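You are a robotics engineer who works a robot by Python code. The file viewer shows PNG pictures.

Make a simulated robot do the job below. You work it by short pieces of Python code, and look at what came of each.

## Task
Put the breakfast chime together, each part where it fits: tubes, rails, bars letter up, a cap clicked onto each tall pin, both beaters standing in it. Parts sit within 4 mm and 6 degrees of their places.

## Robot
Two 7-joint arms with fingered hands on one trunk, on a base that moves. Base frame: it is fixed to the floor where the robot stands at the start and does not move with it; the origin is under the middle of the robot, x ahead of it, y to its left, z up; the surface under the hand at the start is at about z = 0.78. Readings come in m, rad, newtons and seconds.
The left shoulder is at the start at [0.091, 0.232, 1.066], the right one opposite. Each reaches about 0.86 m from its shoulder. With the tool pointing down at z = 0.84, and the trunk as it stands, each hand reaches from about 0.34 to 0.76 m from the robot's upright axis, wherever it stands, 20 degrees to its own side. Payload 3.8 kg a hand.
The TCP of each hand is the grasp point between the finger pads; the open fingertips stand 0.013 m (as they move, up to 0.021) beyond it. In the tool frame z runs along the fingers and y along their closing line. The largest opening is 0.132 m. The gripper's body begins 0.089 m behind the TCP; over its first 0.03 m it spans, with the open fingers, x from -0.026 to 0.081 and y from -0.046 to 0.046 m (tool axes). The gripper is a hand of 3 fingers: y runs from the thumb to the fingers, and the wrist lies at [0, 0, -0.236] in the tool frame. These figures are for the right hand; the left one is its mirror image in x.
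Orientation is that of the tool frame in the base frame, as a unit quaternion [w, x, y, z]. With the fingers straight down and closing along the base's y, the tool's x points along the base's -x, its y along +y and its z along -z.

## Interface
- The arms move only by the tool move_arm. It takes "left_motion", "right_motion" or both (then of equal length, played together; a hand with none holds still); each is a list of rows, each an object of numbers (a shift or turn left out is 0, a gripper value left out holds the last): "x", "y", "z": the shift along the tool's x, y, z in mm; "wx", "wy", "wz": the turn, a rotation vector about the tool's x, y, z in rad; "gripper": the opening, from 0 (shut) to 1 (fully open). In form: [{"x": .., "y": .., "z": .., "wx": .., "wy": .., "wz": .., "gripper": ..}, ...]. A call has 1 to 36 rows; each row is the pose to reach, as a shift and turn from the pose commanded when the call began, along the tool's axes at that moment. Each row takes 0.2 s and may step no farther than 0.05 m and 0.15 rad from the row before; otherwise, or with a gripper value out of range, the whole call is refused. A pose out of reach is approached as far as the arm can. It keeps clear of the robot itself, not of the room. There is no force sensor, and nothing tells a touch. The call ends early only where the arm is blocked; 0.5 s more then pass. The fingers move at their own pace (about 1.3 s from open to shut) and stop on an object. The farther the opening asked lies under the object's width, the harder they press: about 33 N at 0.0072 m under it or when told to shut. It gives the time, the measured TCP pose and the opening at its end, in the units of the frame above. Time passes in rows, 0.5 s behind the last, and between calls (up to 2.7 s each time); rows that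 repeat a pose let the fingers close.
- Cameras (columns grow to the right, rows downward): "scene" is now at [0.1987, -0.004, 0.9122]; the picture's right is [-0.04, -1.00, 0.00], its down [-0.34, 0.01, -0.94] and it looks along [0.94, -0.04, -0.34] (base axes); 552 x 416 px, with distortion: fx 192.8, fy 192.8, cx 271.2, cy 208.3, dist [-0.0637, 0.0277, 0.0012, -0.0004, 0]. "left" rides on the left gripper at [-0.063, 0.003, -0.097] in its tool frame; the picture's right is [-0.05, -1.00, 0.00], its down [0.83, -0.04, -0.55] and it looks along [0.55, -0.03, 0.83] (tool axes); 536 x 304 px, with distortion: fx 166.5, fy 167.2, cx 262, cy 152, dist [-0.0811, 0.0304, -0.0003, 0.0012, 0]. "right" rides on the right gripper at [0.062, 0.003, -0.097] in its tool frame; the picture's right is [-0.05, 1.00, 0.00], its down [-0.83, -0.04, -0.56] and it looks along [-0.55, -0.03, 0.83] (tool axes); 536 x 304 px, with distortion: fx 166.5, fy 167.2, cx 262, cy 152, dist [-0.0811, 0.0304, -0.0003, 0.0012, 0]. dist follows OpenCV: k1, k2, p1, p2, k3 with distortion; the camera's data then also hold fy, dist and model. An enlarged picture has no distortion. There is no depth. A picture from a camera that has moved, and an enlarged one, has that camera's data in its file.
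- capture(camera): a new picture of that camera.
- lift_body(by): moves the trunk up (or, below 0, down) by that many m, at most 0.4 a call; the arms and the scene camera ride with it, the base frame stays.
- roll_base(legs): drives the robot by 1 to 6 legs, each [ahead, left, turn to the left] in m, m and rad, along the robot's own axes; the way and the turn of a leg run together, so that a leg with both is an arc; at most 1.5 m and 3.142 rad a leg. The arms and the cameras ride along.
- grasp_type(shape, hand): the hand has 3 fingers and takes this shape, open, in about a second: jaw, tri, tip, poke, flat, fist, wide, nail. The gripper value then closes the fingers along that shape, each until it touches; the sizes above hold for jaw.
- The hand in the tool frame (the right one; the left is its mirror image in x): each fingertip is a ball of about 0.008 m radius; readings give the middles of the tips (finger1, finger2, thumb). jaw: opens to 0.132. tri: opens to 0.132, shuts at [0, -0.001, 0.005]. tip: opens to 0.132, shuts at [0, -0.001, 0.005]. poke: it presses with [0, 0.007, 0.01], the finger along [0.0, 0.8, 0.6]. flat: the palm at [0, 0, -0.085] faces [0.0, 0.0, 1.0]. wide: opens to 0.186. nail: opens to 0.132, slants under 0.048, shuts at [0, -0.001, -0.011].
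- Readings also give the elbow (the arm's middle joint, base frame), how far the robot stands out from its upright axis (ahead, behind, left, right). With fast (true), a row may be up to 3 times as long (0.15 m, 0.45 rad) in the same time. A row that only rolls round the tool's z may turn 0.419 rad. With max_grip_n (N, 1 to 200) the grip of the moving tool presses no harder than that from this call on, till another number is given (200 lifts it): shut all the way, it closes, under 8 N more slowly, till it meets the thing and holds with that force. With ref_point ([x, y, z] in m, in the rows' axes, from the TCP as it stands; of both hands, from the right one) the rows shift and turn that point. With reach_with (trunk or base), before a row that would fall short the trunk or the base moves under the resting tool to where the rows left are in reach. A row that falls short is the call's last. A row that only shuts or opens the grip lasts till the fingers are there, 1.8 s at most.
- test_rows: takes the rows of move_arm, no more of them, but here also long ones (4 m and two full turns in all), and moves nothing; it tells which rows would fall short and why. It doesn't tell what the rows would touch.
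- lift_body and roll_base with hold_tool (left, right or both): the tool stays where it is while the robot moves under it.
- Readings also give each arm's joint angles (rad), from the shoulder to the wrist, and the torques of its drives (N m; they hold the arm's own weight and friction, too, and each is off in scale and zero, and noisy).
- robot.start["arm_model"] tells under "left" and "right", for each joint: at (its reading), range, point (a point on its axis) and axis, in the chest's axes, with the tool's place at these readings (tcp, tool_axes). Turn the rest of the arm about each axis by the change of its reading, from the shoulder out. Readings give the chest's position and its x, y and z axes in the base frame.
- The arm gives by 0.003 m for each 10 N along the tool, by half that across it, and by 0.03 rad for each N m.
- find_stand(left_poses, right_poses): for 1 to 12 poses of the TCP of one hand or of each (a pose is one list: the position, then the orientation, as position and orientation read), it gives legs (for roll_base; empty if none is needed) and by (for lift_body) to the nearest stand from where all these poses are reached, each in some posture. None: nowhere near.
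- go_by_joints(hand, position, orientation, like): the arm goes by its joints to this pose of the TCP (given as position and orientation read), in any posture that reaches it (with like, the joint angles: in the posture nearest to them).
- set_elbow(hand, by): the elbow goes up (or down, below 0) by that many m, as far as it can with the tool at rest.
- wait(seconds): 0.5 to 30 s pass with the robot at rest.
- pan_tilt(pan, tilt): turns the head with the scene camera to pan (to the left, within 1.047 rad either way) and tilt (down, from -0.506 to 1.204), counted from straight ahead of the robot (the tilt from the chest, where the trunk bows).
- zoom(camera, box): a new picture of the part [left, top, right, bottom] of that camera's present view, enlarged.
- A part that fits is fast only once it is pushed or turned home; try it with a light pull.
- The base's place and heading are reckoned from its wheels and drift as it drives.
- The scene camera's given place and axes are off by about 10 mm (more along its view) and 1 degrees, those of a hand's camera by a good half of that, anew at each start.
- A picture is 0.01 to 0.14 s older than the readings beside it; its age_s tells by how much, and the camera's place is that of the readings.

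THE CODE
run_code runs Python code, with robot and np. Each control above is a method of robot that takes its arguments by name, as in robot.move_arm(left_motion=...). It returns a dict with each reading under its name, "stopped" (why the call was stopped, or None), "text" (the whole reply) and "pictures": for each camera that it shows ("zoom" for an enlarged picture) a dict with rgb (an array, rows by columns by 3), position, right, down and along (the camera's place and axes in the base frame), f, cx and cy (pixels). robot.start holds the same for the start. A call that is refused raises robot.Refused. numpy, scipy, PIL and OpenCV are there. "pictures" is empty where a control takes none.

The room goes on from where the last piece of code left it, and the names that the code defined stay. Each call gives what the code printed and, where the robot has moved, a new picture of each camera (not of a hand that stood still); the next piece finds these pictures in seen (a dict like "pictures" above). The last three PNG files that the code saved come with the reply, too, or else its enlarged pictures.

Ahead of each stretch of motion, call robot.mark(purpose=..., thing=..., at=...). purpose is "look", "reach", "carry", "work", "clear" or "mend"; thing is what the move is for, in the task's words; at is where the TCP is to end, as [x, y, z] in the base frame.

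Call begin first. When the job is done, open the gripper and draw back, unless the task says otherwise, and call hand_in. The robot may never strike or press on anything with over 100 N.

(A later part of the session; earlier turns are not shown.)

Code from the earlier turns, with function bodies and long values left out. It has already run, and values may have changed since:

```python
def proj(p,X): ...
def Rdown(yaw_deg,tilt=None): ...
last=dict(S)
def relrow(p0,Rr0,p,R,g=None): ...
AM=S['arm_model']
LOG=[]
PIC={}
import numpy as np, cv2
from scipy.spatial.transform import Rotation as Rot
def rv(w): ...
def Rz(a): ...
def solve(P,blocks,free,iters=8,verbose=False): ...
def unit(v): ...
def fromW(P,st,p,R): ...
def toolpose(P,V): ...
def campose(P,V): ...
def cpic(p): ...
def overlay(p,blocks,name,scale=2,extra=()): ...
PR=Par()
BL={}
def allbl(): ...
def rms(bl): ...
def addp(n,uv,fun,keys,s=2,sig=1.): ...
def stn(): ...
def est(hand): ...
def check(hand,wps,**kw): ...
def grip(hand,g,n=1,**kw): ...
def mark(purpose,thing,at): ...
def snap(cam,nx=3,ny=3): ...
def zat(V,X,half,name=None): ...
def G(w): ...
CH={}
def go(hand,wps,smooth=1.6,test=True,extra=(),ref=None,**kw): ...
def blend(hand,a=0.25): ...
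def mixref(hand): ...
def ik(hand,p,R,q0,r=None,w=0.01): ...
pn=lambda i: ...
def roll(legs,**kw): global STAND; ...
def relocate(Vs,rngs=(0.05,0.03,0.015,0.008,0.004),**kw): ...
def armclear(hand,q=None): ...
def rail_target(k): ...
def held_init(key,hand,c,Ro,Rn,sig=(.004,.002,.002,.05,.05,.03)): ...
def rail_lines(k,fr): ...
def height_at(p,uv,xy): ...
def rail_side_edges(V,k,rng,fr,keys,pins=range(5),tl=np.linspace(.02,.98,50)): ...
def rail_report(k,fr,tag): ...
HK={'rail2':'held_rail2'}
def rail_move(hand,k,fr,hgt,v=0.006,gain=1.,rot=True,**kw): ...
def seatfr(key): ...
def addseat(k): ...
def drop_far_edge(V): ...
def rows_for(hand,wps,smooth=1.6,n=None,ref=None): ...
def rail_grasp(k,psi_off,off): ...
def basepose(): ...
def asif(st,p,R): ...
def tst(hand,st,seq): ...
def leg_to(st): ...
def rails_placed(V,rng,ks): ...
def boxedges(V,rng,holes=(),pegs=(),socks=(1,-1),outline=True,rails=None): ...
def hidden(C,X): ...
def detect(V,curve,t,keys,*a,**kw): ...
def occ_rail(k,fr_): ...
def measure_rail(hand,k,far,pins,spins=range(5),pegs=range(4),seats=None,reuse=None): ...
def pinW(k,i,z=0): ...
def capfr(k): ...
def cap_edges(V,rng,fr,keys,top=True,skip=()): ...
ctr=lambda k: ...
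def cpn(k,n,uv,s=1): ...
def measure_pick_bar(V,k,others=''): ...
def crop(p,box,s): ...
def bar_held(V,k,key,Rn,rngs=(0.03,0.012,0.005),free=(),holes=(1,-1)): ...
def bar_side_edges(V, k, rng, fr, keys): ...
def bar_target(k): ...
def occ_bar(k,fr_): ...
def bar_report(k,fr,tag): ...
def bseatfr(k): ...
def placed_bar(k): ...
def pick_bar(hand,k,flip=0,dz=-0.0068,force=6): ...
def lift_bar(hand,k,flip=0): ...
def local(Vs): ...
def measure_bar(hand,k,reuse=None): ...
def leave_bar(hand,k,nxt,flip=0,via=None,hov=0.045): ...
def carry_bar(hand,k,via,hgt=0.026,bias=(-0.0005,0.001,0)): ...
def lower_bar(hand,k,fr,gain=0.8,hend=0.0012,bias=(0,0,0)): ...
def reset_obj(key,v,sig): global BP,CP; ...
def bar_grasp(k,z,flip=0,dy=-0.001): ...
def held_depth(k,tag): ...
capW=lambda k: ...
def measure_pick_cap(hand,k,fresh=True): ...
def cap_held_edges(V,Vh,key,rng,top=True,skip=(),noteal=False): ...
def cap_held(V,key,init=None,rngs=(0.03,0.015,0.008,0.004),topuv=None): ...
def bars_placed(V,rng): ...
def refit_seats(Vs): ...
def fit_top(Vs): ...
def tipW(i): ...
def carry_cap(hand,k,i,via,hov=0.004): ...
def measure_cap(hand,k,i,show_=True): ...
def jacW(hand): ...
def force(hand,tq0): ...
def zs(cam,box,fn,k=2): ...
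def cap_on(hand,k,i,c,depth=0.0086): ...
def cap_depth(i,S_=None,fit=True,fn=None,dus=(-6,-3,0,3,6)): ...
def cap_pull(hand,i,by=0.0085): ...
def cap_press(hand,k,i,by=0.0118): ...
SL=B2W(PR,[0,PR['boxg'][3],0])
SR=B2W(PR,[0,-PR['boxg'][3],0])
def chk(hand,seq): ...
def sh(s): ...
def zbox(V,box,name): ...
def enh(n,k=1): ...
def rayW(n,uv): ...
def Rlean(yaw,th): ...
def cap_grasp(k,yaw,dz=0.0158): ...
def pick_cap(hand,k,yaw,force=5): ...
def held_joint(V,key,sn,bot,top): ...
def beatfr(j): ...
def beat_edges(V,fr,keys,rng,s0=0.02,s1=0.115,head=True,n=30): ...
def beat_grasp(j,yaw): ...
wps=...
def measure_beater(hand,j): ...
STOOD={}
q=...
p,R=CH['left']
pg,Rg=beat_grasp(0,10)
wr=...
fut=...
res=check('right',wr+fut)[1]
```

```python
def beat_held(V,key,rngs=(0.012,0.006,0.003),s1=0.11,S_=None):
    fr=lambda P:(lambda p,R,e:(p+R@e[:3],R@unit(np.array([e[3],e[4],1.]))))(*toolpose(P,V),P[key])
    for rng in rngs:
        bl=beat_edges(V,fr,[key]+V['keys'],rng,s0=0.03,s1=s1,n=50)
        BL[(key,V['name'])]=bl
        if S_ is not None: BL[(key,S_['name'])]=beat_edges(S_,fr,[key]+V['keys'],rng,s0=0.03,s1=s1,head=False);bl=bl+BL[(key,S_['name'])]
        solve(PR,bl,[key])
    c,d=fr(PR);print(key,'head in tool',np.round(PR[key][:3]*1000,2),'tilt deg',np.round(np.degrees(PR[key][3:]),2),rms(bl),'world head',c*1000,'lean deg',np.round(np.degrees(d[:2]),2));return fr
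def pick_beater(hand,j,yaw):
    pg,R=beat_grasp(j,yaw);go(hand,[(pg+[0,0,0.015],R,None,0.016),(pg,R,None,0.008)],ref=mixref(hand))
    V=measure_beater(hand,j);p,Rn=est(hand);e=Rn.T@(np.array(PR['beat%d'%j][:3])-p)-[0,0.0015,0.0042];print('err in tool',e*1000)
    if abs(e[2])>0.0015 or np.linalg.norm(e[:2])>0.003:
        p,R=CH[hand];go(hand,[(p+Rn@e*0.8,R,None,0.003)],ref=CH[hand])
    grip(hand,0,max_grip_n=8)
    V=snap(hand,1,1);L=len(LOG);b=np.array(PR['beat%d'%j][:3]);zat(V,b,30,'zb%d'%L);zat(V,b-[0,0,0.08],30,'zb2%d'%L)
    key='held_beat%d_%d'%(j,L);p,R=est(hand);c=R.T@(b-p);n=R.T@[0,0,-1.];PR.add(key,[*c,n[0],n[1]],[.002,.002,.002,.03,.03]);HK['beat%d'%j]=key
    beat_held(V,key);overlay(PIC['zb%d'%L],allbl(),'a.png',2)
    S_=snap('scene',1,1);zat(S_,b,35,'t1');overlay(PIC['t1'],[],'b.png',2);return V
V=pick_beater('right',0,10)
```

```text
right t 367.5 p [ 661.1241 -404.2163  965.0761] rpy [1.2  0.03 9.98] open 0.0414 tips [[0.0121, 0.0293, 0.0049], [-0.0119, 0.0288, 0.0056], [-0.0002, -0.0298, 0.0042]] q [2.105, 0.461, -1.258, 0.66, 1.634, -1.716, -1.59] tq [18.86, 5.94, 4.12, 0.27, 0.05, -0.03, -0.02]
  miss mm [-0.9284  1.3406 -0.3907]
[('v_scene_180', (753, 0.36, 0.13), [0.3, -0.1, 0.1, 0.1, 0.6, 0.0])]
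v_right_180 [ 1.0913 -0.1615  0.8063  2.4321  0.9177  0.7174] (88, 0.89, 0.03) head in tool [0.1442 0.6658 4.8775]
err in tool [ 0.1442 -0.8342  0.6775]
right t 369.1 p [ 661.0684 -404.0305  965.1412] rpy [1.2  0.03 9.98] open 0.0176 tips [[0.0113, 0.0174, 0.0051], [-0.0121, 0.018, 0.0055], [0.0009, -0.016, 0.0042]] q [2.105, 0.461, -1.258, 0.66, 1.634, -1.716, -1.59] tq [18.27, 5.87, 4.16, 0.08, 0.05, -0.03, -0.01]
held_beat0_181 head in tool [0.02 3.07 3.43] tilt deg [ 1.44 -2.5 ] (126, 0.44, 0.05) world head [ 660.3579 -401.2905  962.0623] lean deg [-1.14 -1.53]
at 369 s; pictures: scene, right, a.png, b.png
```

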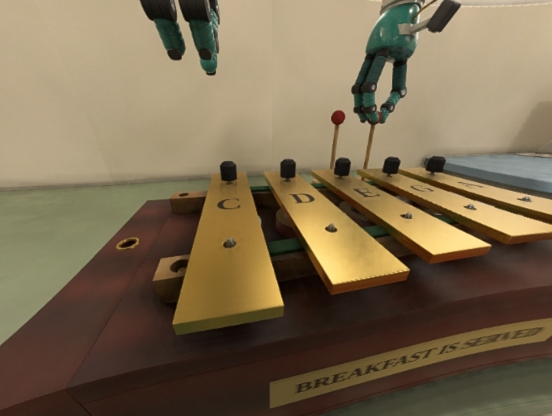

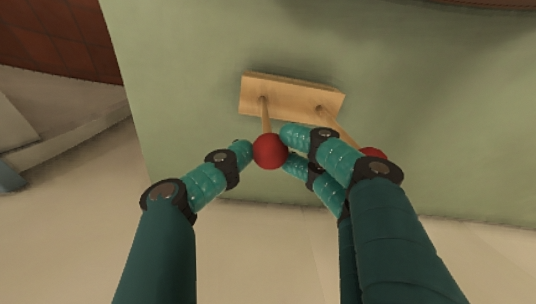

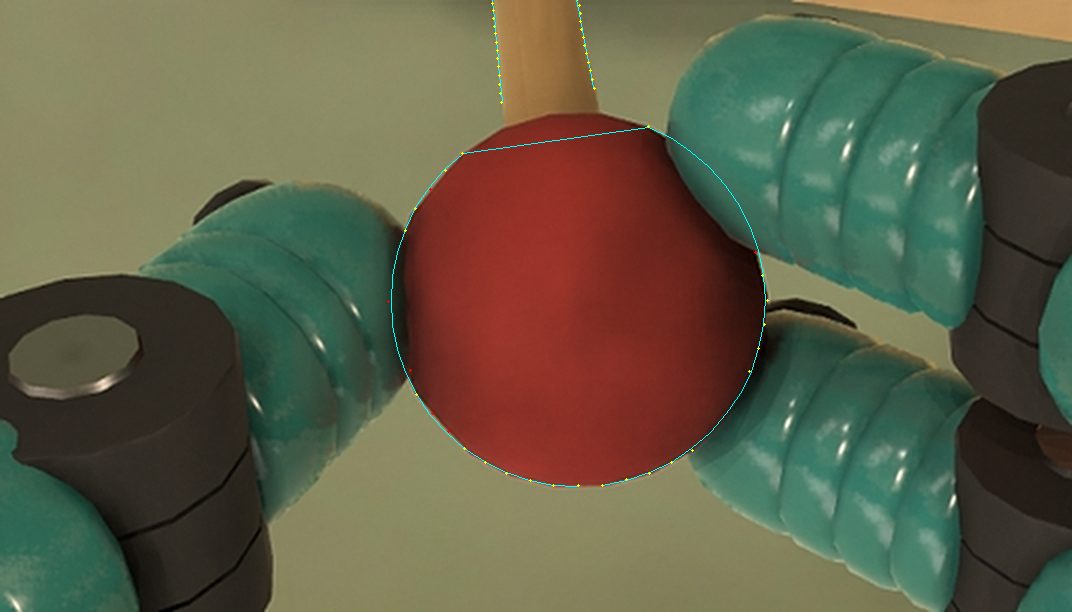

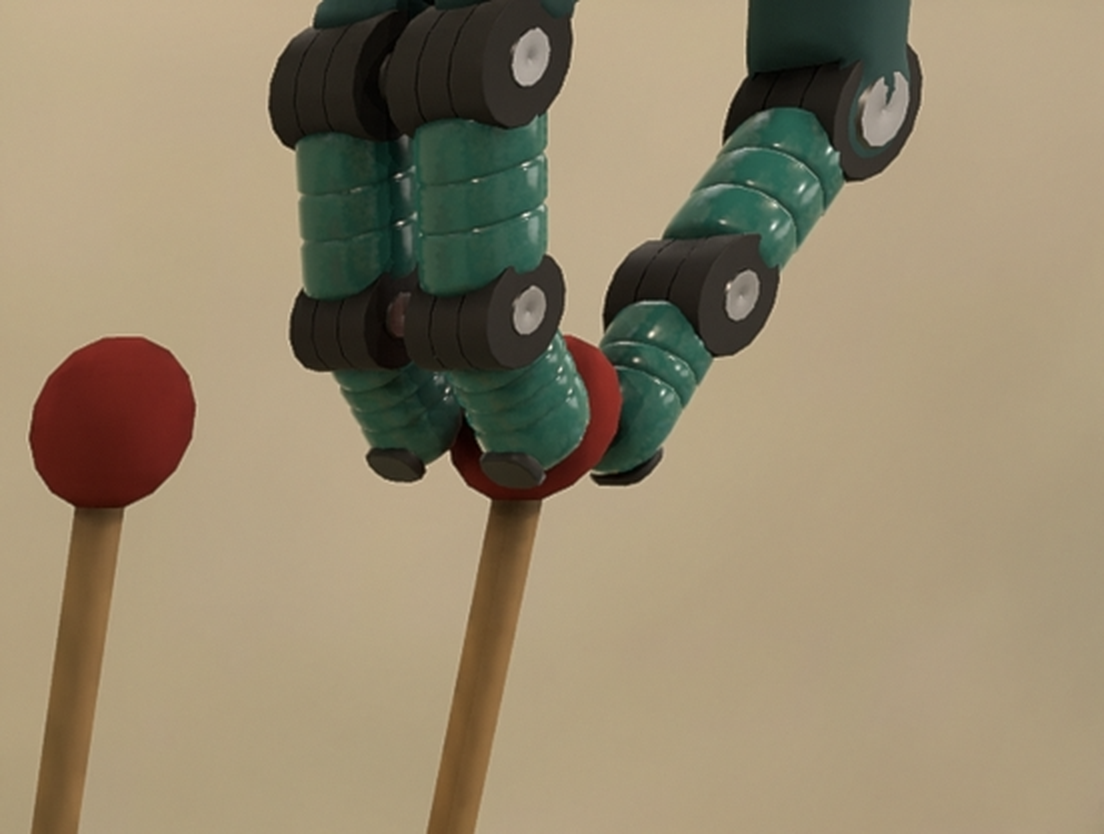

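```python
blend('right',0.5);p,R=CH['right']
mark('carry','beater',SR+[0,0,0.135])
go('right',[(p+[0.0005,-0.0012,0.012],R,None,0.006),(p+[0.0005,-0.0015,0.066],R,None,0.012)],ref=CH['right'])
def look_beater(hand,j,tipz=0.175,scene=True,s1=0.15):
    V=snap(hand);S_=snap('scene');L=len(LOG);key='held_beat%d_%d'%(j,L);PR.add(key,PR[HK['beat%d'%j]].copy(),[.002,.002,.002,.03,.03]);HK['beat%d'%j]=key
    p,R=est(hand);e=PR[key];c=p+R@e[:3];d=R@unit(np.array([e[3],e[4],1.]))
    zat(V,c,30,'zb%d'%L);zat(V,c+d*tipz,26,'zt%d'%L);zat(V,c+d*0.07,26,'zm%d'%L)
    fr=beat_held(V,key,rngs=(0.03,0.012,0.006,0.003),s1=s1);return V,S_,fr
V,S_,fr=look_beater('right',0);L=len(LOG)
overlay(PIC['zt%d'%L],allbl(),'a.png',2);overlay(PIC['zb%d'%L],allbl(),'b.png',2)
```

```text
est-chain mm [-0.9549  0.1038  0.0875] deg [0.1175 0.0321 0.0322]
right t 371.3 p [ 662.6475 -404.7958 1031.9014] rpy [ 1.28 -0.02 10.12] open 0.0172 tips [[0.0113, 0.0174, 0.0051], [-0.0121, 0.018, 0.0055], [0.0009, -0.016, 0.0042]] q [2.239, 0.365, -1.232, 0.379, 1.618, -1.826, -1.737] tq [18.14, 7.0, 2.78, 0.43, 0.05, 0.12, 0.01]
  miss mm [0.747  1.1388 0.5166]
held_beat0_182 head in tool [-0.09  3.01  3.59] tilt deg [ 2.51 -2.49] (126, 0.47, 0.05) world head [ 662.1535 -402.0046 1027.8987] lean deg [-2.24 -1.62]
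at 371 s; pictures: scene, right, a.png, b.png
```

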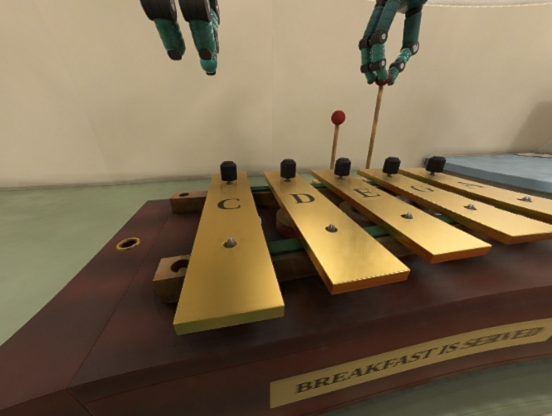

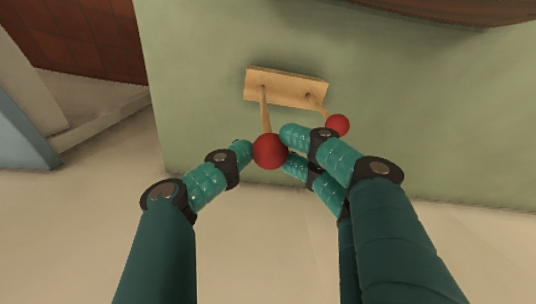

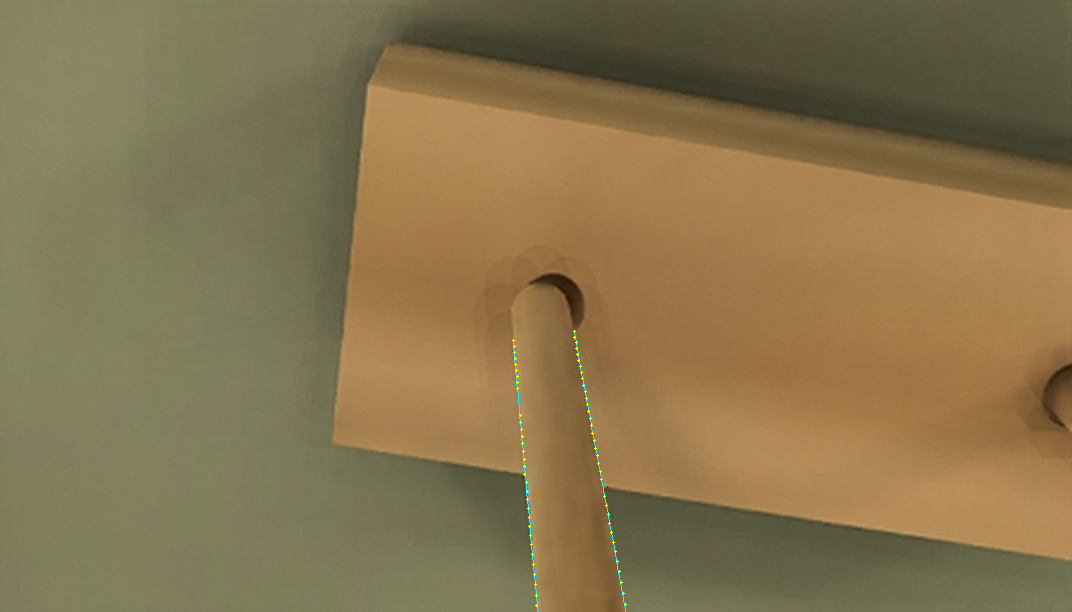

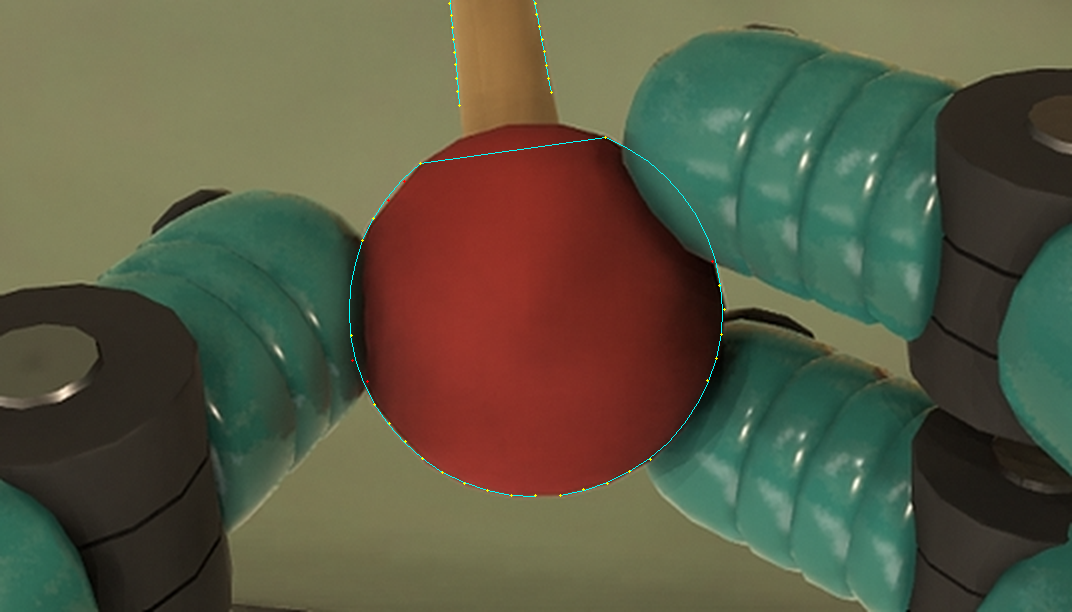

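```python
C,Rc=campose(PR,S_);print(C,np.round(Rc,2))
pf=cpic(PIC[S_['full']]) if isinstance(S_['full'],str) else cpic(S_['full'])
print({k:pf[k] for k in pf if k not in('rgb',)}.keys())
piv=np.r_[basepose()[:2]+0.10*np.array([np.cos(basepose()[2]),np.sin(basepose()[2])]),0]
for dp in (0,-0.1,-0.15,-0.2,-0.25):
    X=np.array([SL+[0,0,0.005],SL+[0,0,0.07],SR+[0,0,0.02],SR+[0,0,0.08]]);X2=(Rz(-dp)@(X-piv).T).T+piv
    print(dp,np.round(proj(pf,X2)).tolist())
```

```text
[ 0.3112 -0.1163  0.9633] [[-0.22 -0.43  0.88]
 [-0.98  0.1  -0.2 ]
 [-0.   -0.9  -0.44]]
dict_keys(['position', 'right', 'down', 'along', 'f', 'cx', 'cy', 'fy', 'dist', 'model', 'age_s', 'cam', 'stand', 'state', 'view'])
0 [[126.0, 238.0], [89.0, 144.0], [529.0, 185.0], [584.0, 116.0]]
-0.1 [[83.0, 248.0], [24.0, 146.0], [473.0, 178.0], [503.0, 121.0]]
-0.15 [[57.0, 255.0], [-24.0, 146.0], [451.0, 176.0], [474.0, 121.0]]
-0.2 [[25.0, 264.0], [-94.0, 145.0], [431.0, 173.0], [450.0, 121.0]]
-0.25 [[-17.0, 276.0], [-215.0, 139.0], [413.0, 171.0], [429.0, 121.0]]
at 371 s; pictures: none, as the robot has not moved
```

```python
key=HK['beat0'];c,d=fr(PR);zat(S_,c+d*0.045,35,'t1');zat(S_,c+d*0.10,35,'t2');fit_top([S_])
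fr=beat_held(V,key,rngs=(0.012,0.006,0.003),s1=0.12,S_=S_)
def beat_tool(key,yaw,tip,L):
    e=PR[key];dt=unit(np.array([e[3],e[4],1.]));ax=np.cross(dt,[0,0,1.]);R=Rdown(yaw)@rv(ax/max(np.linalg.norm(ax),1e-9)*np.arcsin(np.linalg.norm(ax)))
    return tip-R@(e[:3]+dt*L),R
p1,R1=beat_tool(key,10,SR+[0,0,0.025],0.178);print(p1,np.degrees(Rot.from_matrix(Rdown(10).T@R1).as_rotvec()))
p,R=CH['right']
wps=[(p+[-0.012,-0.001,0.02],R,None,0.02),(np.array([0.59,-0.415,1.105]),R1,None,0.035),(np.array([0.50,-0.425,1.115]),R1,None,0.035),(p1+[0.004,0,0.015],R1,None,0.025),(p1,R1,None,0.012)]
go('right',wps,ref=CH['right'])
V,S_,fr=look_beater('right',0);L=len(LOG);c,d=fr(PR);zat(S_,c+d*0.168,35,'zs%d'%L)
overlay(PIC['zt%d'%L],allbl(),'a.png',2);overlay(PIC['zs%d'%L],[],'b.png',2,extra=[c+d*s for s in (0.16,0.17,0.18)])
```

```text
[('v_scene_182', (747, 0.39, 0.12), [0.3, 0.1, 0.1, -0.2, 0.8, 0.0])]
held_beat0_182 head in tool [0.33 2.99 3.09] tilt deg [ 1.53 -2.39] (189, 0.72, 0.05) world head [ 661.7489 -402.1081 1028.4007] lean deg [-1.29 -1.36]
[ 0.434  -0.4193  1.0863] [-2.3921 -1.5242 -0.    ]
right t 374.2 p [ 434.6087 -418.2941 1086.9022] rpy [ 2.28 -1.61  9.91] open 0.0172 tips [[0.0113, 0.0174, 0.0051], [-0.0121, 0.018, 0.0055], [0.0009, -0.016, 0.0042]] q [2.281, 1.248, -1.272, 1.789, 2.053, -1.765, -1.133] tq [11.94, 1.53, 5.89, -1.93, 0.13, 0.0, -0.06]
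  miss mm [0.6464 0.9901 0.612 ]
held_beat0_183 head in tool [-0.05  3.05  3.21] tilt deg [ 2.83 -2.54] (130, 0.5, 0.06) world head [ 433.8797 -415.473  1083.8278] lean deg [-1.13 -0.45]
at 374 s; pictures: scene, right, a.png, b.png
```

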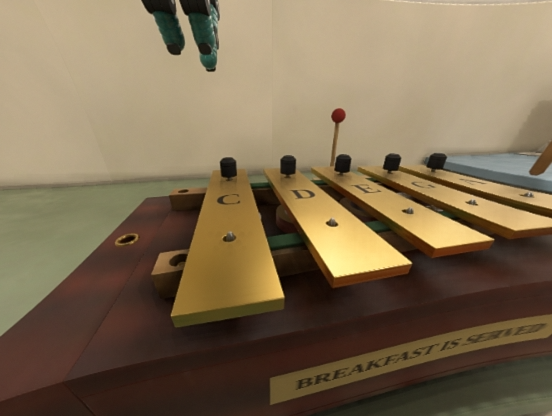

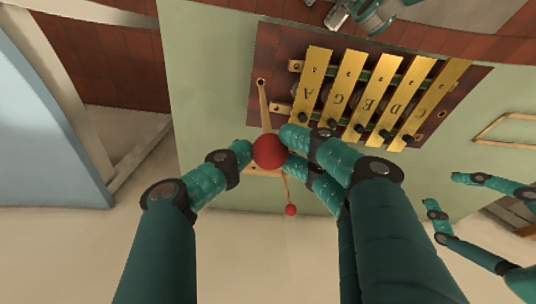

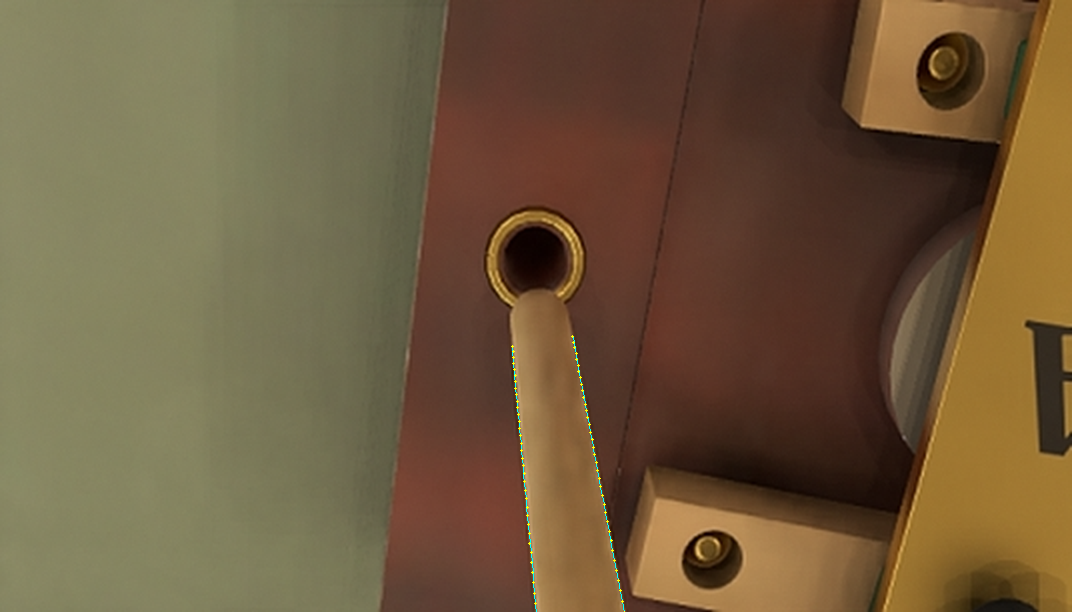

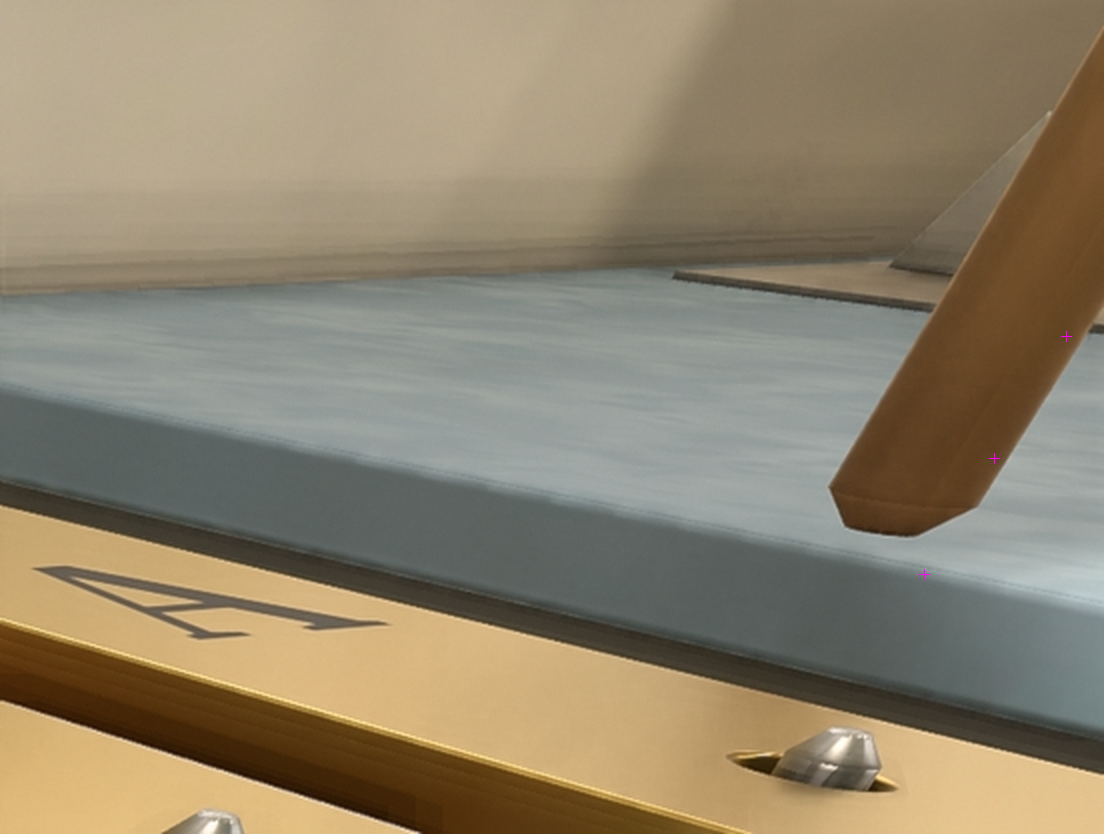

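```python
def beat_tip(V,S_,j,sock,tipuv=None,zn=None):
    key=HK['beat%d'%j];fit_top([V,S_])
    fr=lambda P:(lambda p,R,e:(p+R@e[:3],R@unit(np.array([e[3],e[4],1.]))))(*toolpose(P,V),P[key])
    ks=[key]+V['keys'];ex=[]
    if tipuv is not None:
        ex=[addp(zn,tipuv,lambda P:(lambda c,d:c+d*P['beatg'][2])(*fr(P)),ks+['beatg'],sig=0.5)];solve(PR,ex,[key,'beatg'])
    for rng in (0.015,0.008,0.004):
        Lb=PR['beatg'][2]
        bl=beat_edges(V,fr,ks,rng,s0=0.03,s1=Lb-0.012,n=50);b2=beat_edges(S_,fr,ks,rng,s0=Lb-0.05,s1=Lb-0.005,head=False)
        # the lower rim of the shaft as the hand camera sees it
        def rim(P,t,C):
            c,d=fr(P);u=unit((C-c)-d*((C-c)@d));w=np.cross(d,u);return c+d*(P['beatg'][2]-0.003)+P['beatg'][1]*(np.outer(np.cos(t),u)+np.outer(np.sin(t),w))
        bl.append(detect(V,rim,np.linspace(-1.0,1.0,13),ks+['beatg'],rng*0.6,tag='end',thr=4))
        BL[(key,V['name'])]=bl;BL[(key,S_['name'])]=b2
        solve(PR,bl+b2+ex,[key]+(['beatg'] if ex else []))
    c,d=fr(PR);tip=c+d*PR['beatg'][2]
    print('beatg',PR['beatg']*1000,'held',np.round(PR[key][:3]*1000,2),np.round(np.degrees(PR[key][3:]),2),rms(bl),rms(b2))
    print('tip - socket mm',np.round((tip-sock)*1000,2),'head - socket',np.round((c-sock)*1000,2));return c,tip
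c,tip=beat_tip(V,S_,0,SR,(881,529),'zs%d'%L)
overlay(PIC['zt%d'%L],allbl(),'a.png',2);overlay(PIC['zs%d'%L],allbl(),'b.png',2,extra=[tip])
```

```text
[('v_right_183', (612, 0.49, 0.08), [0.3, -0.4, -0.1, -0.2, -2.0, -0.9]), ('v_scene_183', (718, 0.42, 0.12), [0.4, -0.1, 0.2, 0.5, 1.0, 0.0])]
beatg [ 12.7435   3.9615 177.0679] held [0.04 3.06 3.02] [ 1.7  -2.45] (143, 0.31, 0.06) (29, 0.36, 0.03)
tip - socket mm [ 1.08 -0.18 26.53] head - socket [  0.87   0.37 203.59]
at 374 s; pictures: a.png, b.png
```

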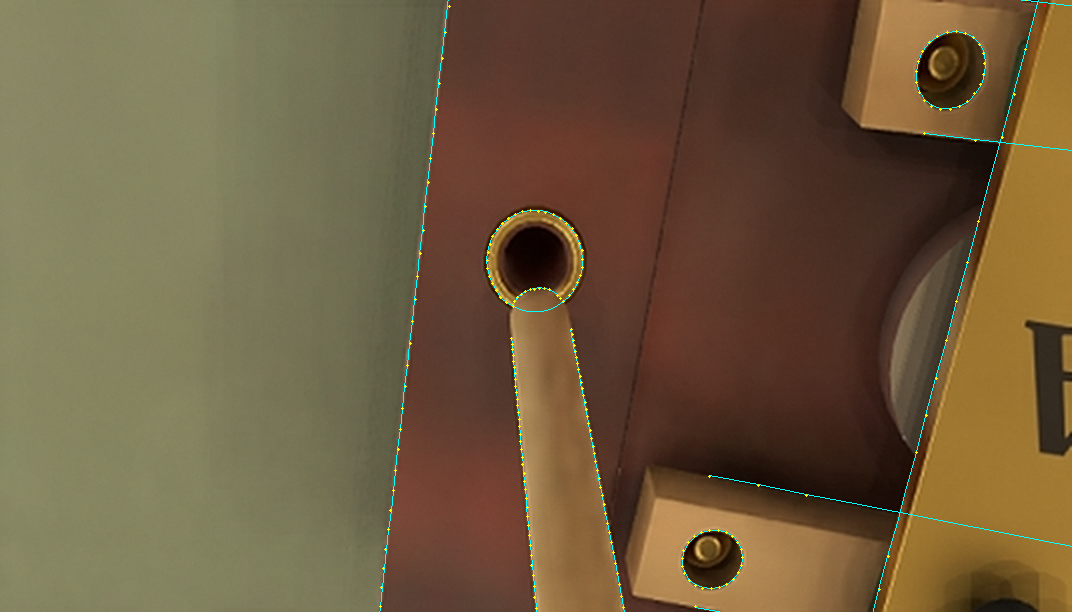

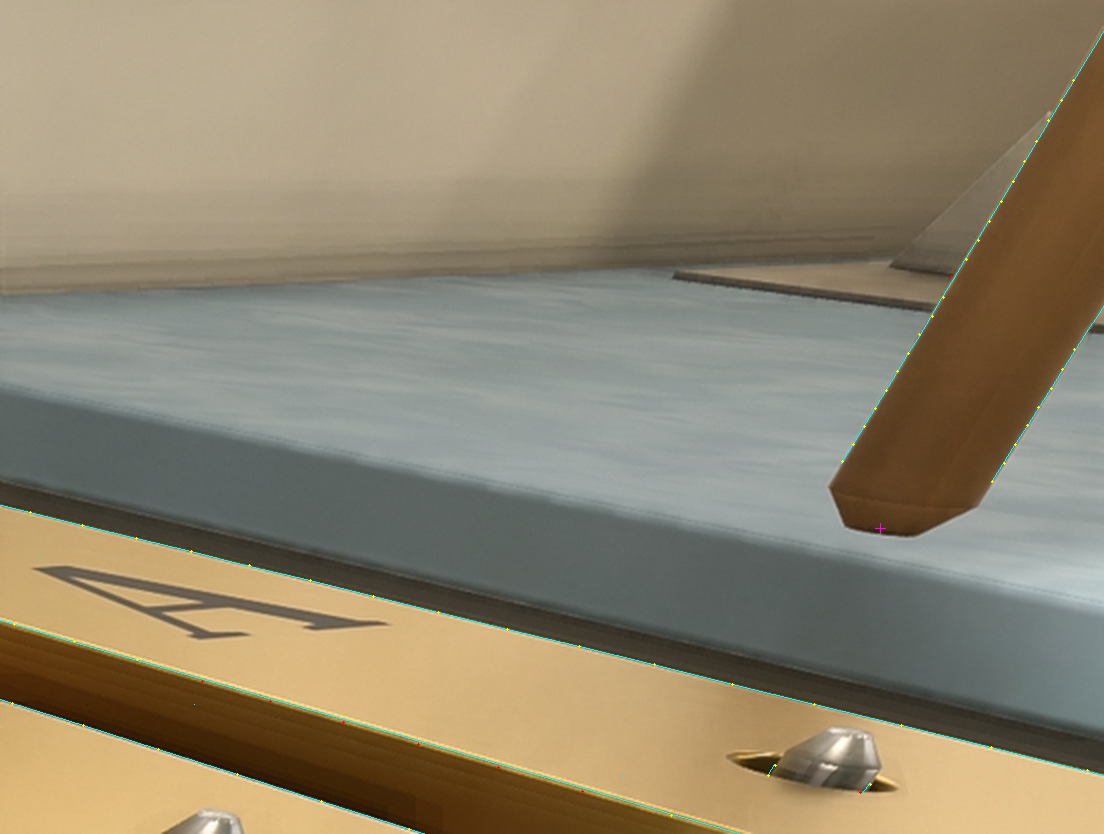

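```python
def beat_look(hand,j,sock):
    V=snap(hand);S_=snap('scene');L=len(LOG);key='held_beat%d_%d'%(j,L);PR.add(key,PR[HK['beat%d'%j]].copy(),[.001,.001,.002,.01,.01]);HK['beat%d'%j]=key
    p,R=est(hand);e=PR[key];c=p+R@e[:3];d=R@unit(np.array([e[3],e[4],1.]))
    zat(V,c,30,'zb%d'%L);zat(V,sock,26,'zt%d'%L);zat(V,c+d*0.07,26,'zm%d'%L);zat(S_,sock+[0,0,0.025],35,'zs%d'%L)
    c,tip=beat_tip(V,S_,j,sock)
    overlay(PIC['zt%d'%L],allbl(),'a.png',2);overlay(PIC['zs%d'%L],allbl(),'b.png',2,extra=[tip]);return c,tip
p,R=CH['right'];d=SR+[0,0,0.004]-tip
go('right',[(p+d*[0.9,0.9,1],R,None,0.008)],ref=CH['right'])
c,tip=beat_look('right',0,SR)
```

```text
right t 375.5 p [ 434.4404 -417.9054 1064.99  ] rpy [ 2.33 -1.58  9.98] open 0.0172 tips [[0.0113, 0.0174, 0.0051], [-0.0121, 0.018, 0.0055], [0.0009, -0.016, 0.0042]] q [2.239, 1.257, -1.278, 1.838, 2.026, -1.721, -1.119] tq [12.07, 1.61, 6.2, -1.96, 0.04, 0.05, 0.0]
  miss mm [1.4536 1.2168 1.227 ]
[('v_right_184', (598, 0.48, 0.08), [-0.6, -0.4, 0.5, 0.2, -1.2, -1.1]), ('v_scene_184', (714, 0.4, 0.13), [0.4, -0.2, 0.2, 0.4, 0.8, 0.0])]
beatg [ 12.7435   3.9615 177.0679] held [-0.13  3.06  3.24] [ 1.76 -2.44] (142, 0.39, 0.05) (49, 0.68, 0.22)
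tip - socket mm [0.17 0.54 4.61] head - socket [  0.29   0.99 181.68]
at 376 s; pictures: scene, right, a.png, b.png
```

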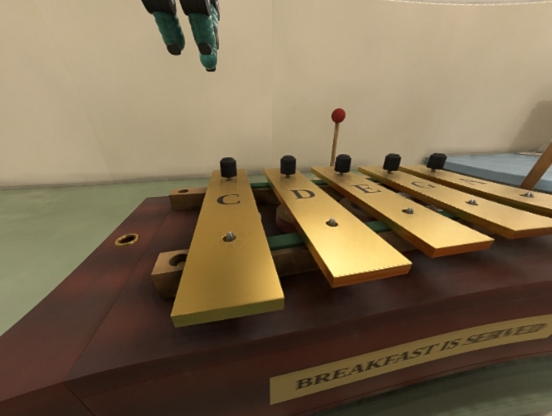

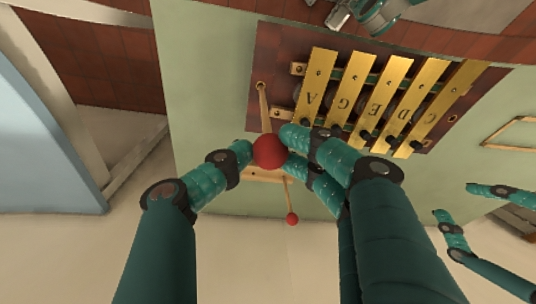

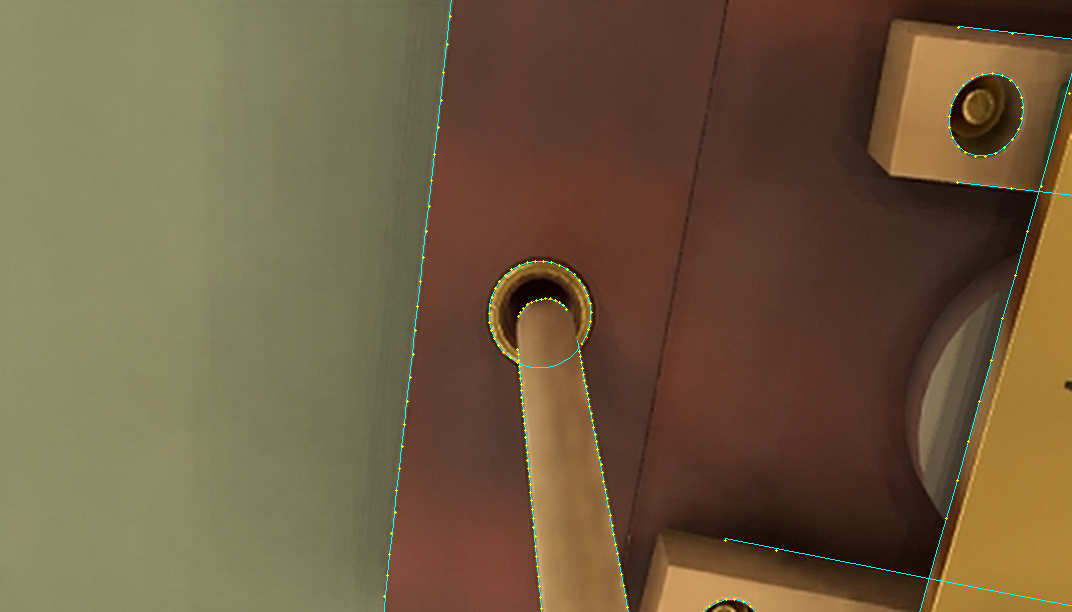

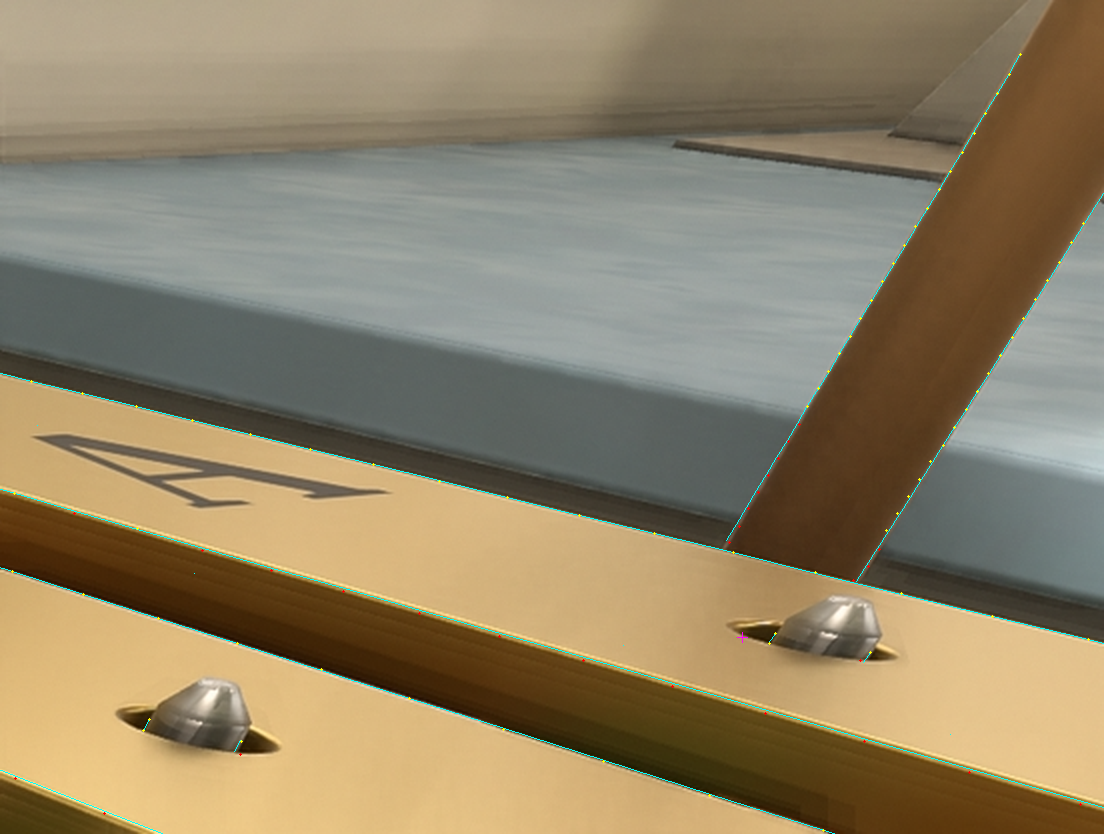

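```python
def head_in_tool(hand,j):
    V=snap(hand,1,1);L=len(LOG);key='held_beat%d_%d'%(j,L);PR.add(key,PR[HK['beat%d'%j]].copy(),[.002,.002,.004,.02,.02]);HK['beat%d'%j]=key
    p,R=est(hand);e=PR[key];c=p+R@e[:3];d=R@unit(np.array([e[3],e[4],1.]));zat(V,c,34,'zb%d'%L);zat(V,c+d*0.07,30,'zm%d'%L)
    fr=beat_held(V,key,rngs=(0.05,0.025,0.012,0.005),s1=0.10);overlay(PIC['zb%d'%L],allbl(),'a.png',1);overlay(PIC['zm%d'%L],allbl(),'b.png',1);return PR[key][2],fr(PR)[0]
p,R=CH['right'];tq0=np.array(last['right_joint torques'])
go('right',[(p+[-0.0002,-0.0006,-0.009],R,None,0.004),(p+[-0.0002,-0.0008,-0.0346],R,None,0.007)],ref=CH['right'])
force('right',tq0);z,c=head_in_tool('right',0);print('depth',(SR[2]+PR['beatg'][2]-c[2])*1000)
```

```text
right t 377.5 p [ 433.1739 -419.475  1029.7608] rpy [ 2.25 -1.61 10.  ] open 0.0172 tips [[0.0113, 0.0174, 0.0051], [-0.0121, 0.018, 0.0055], [0.0009, -0.016, 0.0042]] q [2.182, 1.274, -1.309, 1.902, 1.979, -1.644, -1.112] tq [12.34, 2.01, 6.45, -1.36, 0.08, 0.01, 0.0]
  miss mm [0.3871 0.4473 0.5978]
force on thing N (base) [-1.7  0.2  1.1] z only 0.6
held_beat0_185 head in tool [0.03 3.05 3.07] tilt deg [ 1.85 -2.41] (130, 0.15, 0.06) world head [ 432.4772 -416.2592 1026.5369] lean deg [-0.19 -0.19]
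depth 30.85077129875735
at 377 s; pictures: scene, right, a.png, b.png
```

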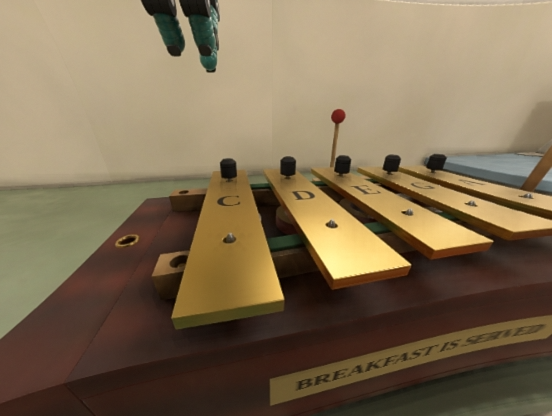

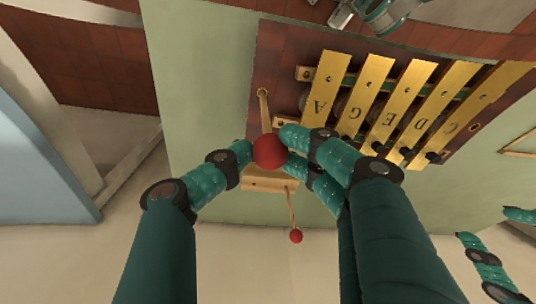

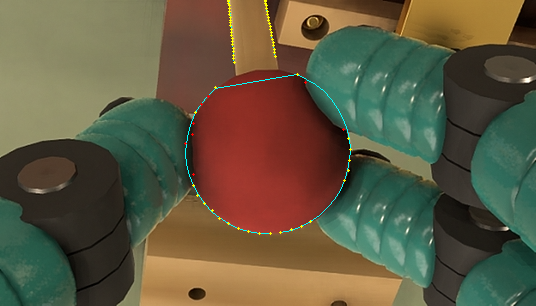

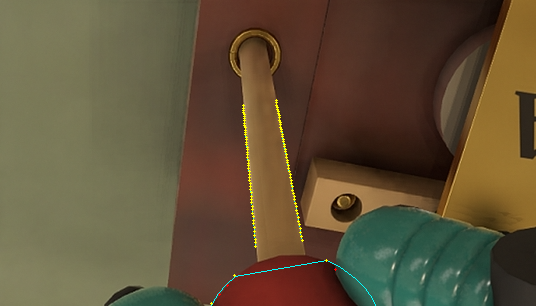

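```python
z0=z
for it in range(6):
    p,R=CH['right'];xy=np.r_[(SR-c)[:2]*0.5,0]
    go('right',[(p+xy+[0,0,-0.011],R,None,0.006)],ref=CH['right'])
    F=force('right',tq0);z,c=head_in_tool('right',0);print('depth',(SR[2]+PR['beatg'][2]-c[2])*1000,'slip',(z0-z)*1000)
    if z0-z>0.0009 or F[2]<-3: break
```

```text
right t 378.5 p [ 433.4481 -420.3248 1018.5213] rpy [ 2.34 -1.63  9.95] open 0.0172 tips [[0.0113, 0.0174, 0.0051], [-0.0121, 0.018, 0.0055], [0.0009, -0.016, 0.0042]] q [2.161, 1.278, -1.312, 1.918, 1.963, -1.625, -1.108] tq [12.31, 1.81, 6.29, -1.35, 0.0, 0.07, 0.01]
  miss mm [ 0.3114 -0.4047  0.3584]
force on thing N (base) [-1.3  0.4  0.7] z only 0.3
held_beat0_186 head in tool [0.07 3.05 3.03] tilt deg [ 1.83 -2.32] (128, 0.14, 0.05) world head [ 432.9587 -417.1245 1015.1931] lean deg [-0.17 -0.02]
depth 42.1945117720619 slip 0.03562290304880622
right t 379.7 p [ 433.6658 -421.0324 1008.2523] rpy [ 2.22 -1.6   9.98] open 0.0172 tips [[0.0113, 0.0174, 0.0051], [-0.013, 0.0164, 0.0031], [-0.0005, -0.0148, 0.0038]] q [2.142, 1.276, -1.318, 1.93, 1.944, -1.607, -1.105] tq [11.98, 2.28, 6.18, -1.87, 0.03, 0.09, -0.03]
  miss mm [ 0.42   -1.5471  1.0894]
force on thing N (base) [-0.8 -0.9  0.4] z only 0.1
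held_beat0_187 head in tool [ 1.42  3.33 -4.14] tilt deg [ 0.94 -2.21] (128, 0.15, 0.0) world head [ 431.5628 -417.9831 1012.1314] lean deg [0.66 0.13]
depth 45.25621318010642 slip 7.2113214665405
at 380 s; pictures: scene, right, a.png, b.png
```

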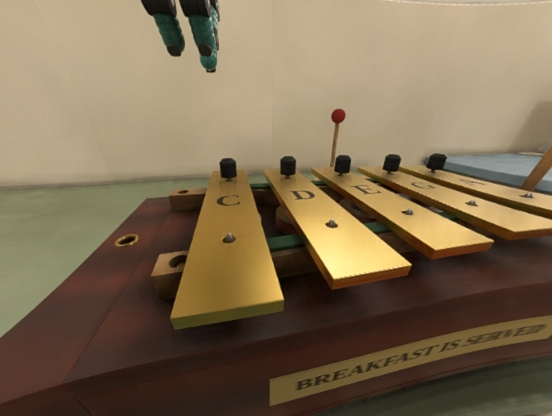

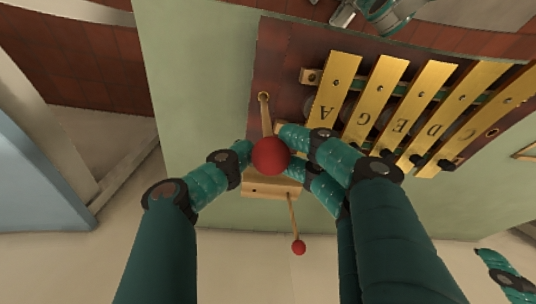

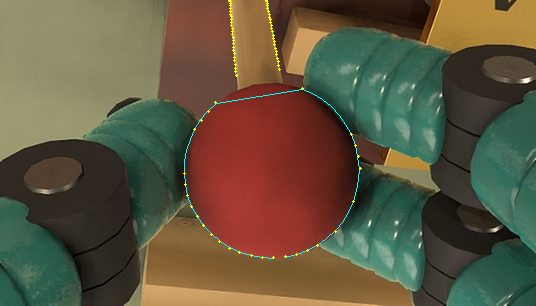

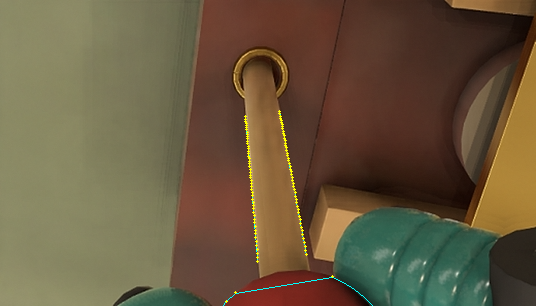

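```python
STOOD[0]='R';p,R=CH['right']
mark('clear','beater',[0.42,-0.52,1.09])
go('right',[(p+[0,0,0.0005],R,G(0.046),0.001)],ref=CH['right'])
go('right',[(p+[0,0,0.055],R,None,0.018),(np.array([0.425,-0.46,1.085]),Rdown(10),None,0.035),(np.array([0.42,-0.52,1.09]),Rdown(10),None,0.035)],ref=CH['right'])
for k in [k for k in BL if k[0]=='beat0']: BL.pop(k)
PR.add('beat0',[SR[0],SR[1],SR[2]+0.132,0,0],[.004,.004,.004,.03,.03])
out=np.array([np.cos(np.radians(-47)),np.sin(np.radians(-47)),0]);LEAN=rv(np.cross([0,0,1.],out)*np.radians(2))
def beat_grasp(j,yaw):
    R=LEAN@Rdown(yaw)@rv([-0.02,0,0]);return np.array(PR['beat%d'%j][:3])-R@[0,0.0022,0.0048],R
pg,Rg=beat_grasp(1,70);print('wrist offset',-Rg[:,2]*236)
wps=[(pg+[-0.02,0.035,0.058],Rg,G(0.042),0.042),(pg+[0,0,0.042],Rg,None,0.02)]
fut=[(pg,Rg,None,0.03),(pg+[0,0,0.066],Rg,None,0.04),(np.array([0.61,-0.24,1.115]),Rg,None,0.08),(np.array([0.52,-0.06,1.12]),Rg,None,0.08),(SL+[0.0,0,0.205],Rg,None,0.08),(SL+[0,0,0.132],Rg,None,0.03)]
res=check('left',wps+fut)[1];print(res[:300])
if 'every row' in res:
    mark('reach','beater',pg);go('left',wps,ref=CH['left'])
    V=measure_beater('left',1);blend('left')
```

```text
right t 381.7 p [ 433.8162 -421.0766 1008.4043] rpy [ 2.23 -1.61  9.95] open 0.0449 tips [[0.0119, 0.0313, 0.0049], [-0.0119, 0.0309, 0.0066], [-0.0006, -0.0323, 0.0033]] q [2.142, 1.276, -1.318, 1.929, 1.944, -1.607, -1.105] tq [12.13, 3.0, 6.18, -1.4, 0.07, 0.04, -0.03]
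  miss mm [ 0.5704 -1.5913  0.7413]
right t 383.8 p [ 420.4382 -521.1767 1092.415 ] rpy [-0.11  0.02 10.08] open 0.0451 tips [[0.0119, 0.0313, 0.0049], [-0.0119, 0.0309, 0.0066], [-0.0006, -0.0323, 0.0033]] q [2.234, 1.363, -1.281, 1.639, 1.955, -1.873, -1.414] tq [11.74, 1.99, 6.38, -1.77, 0.13, -0.03, -0.06]
  miss mm [ 0.4382 -1.1767  2.415 ]
wrist offset [ 10.0493  -7.6348 235.6623]
every row is in reach
left t 386.2 p [ 665.8191 -326.3567 1007.8157] rpy [ 2.79 -1.29 69.98] open 0.0417 tips [[-0.0119, 0.0283, 0.0052], [0.0122, 0.0294, 0.005], [0.0001, -0.0303, 0.0037]] q [2.224, 0.49, -1.367, 0.757, -1.347, 1.78, 0.93] tq [15.45, 5.22, 6.43, 1.51, -0.14, 0.01, 0.05]
  miss mm [-0.8063 -1.2656 -0.2034]
[('v_scene_190', (713, 0.33, 0.12), [0.3, -0.1, 0.1, 0.1, 0.8, 0.0])]
v_left_190 [-0.0686  0.0488 -1.0531  2.2677  4.0333  0.0188] (81, 0.42, 0.06) head in tool [-0.1478 -0.137  45.2366]
  est-chain mm [-0.5388 -1.0169 -1.5177] deg [ 0.4638 -0.0194 -0.0397]
at 386 s; pictures: scene, right, left, a.png, b.png
```

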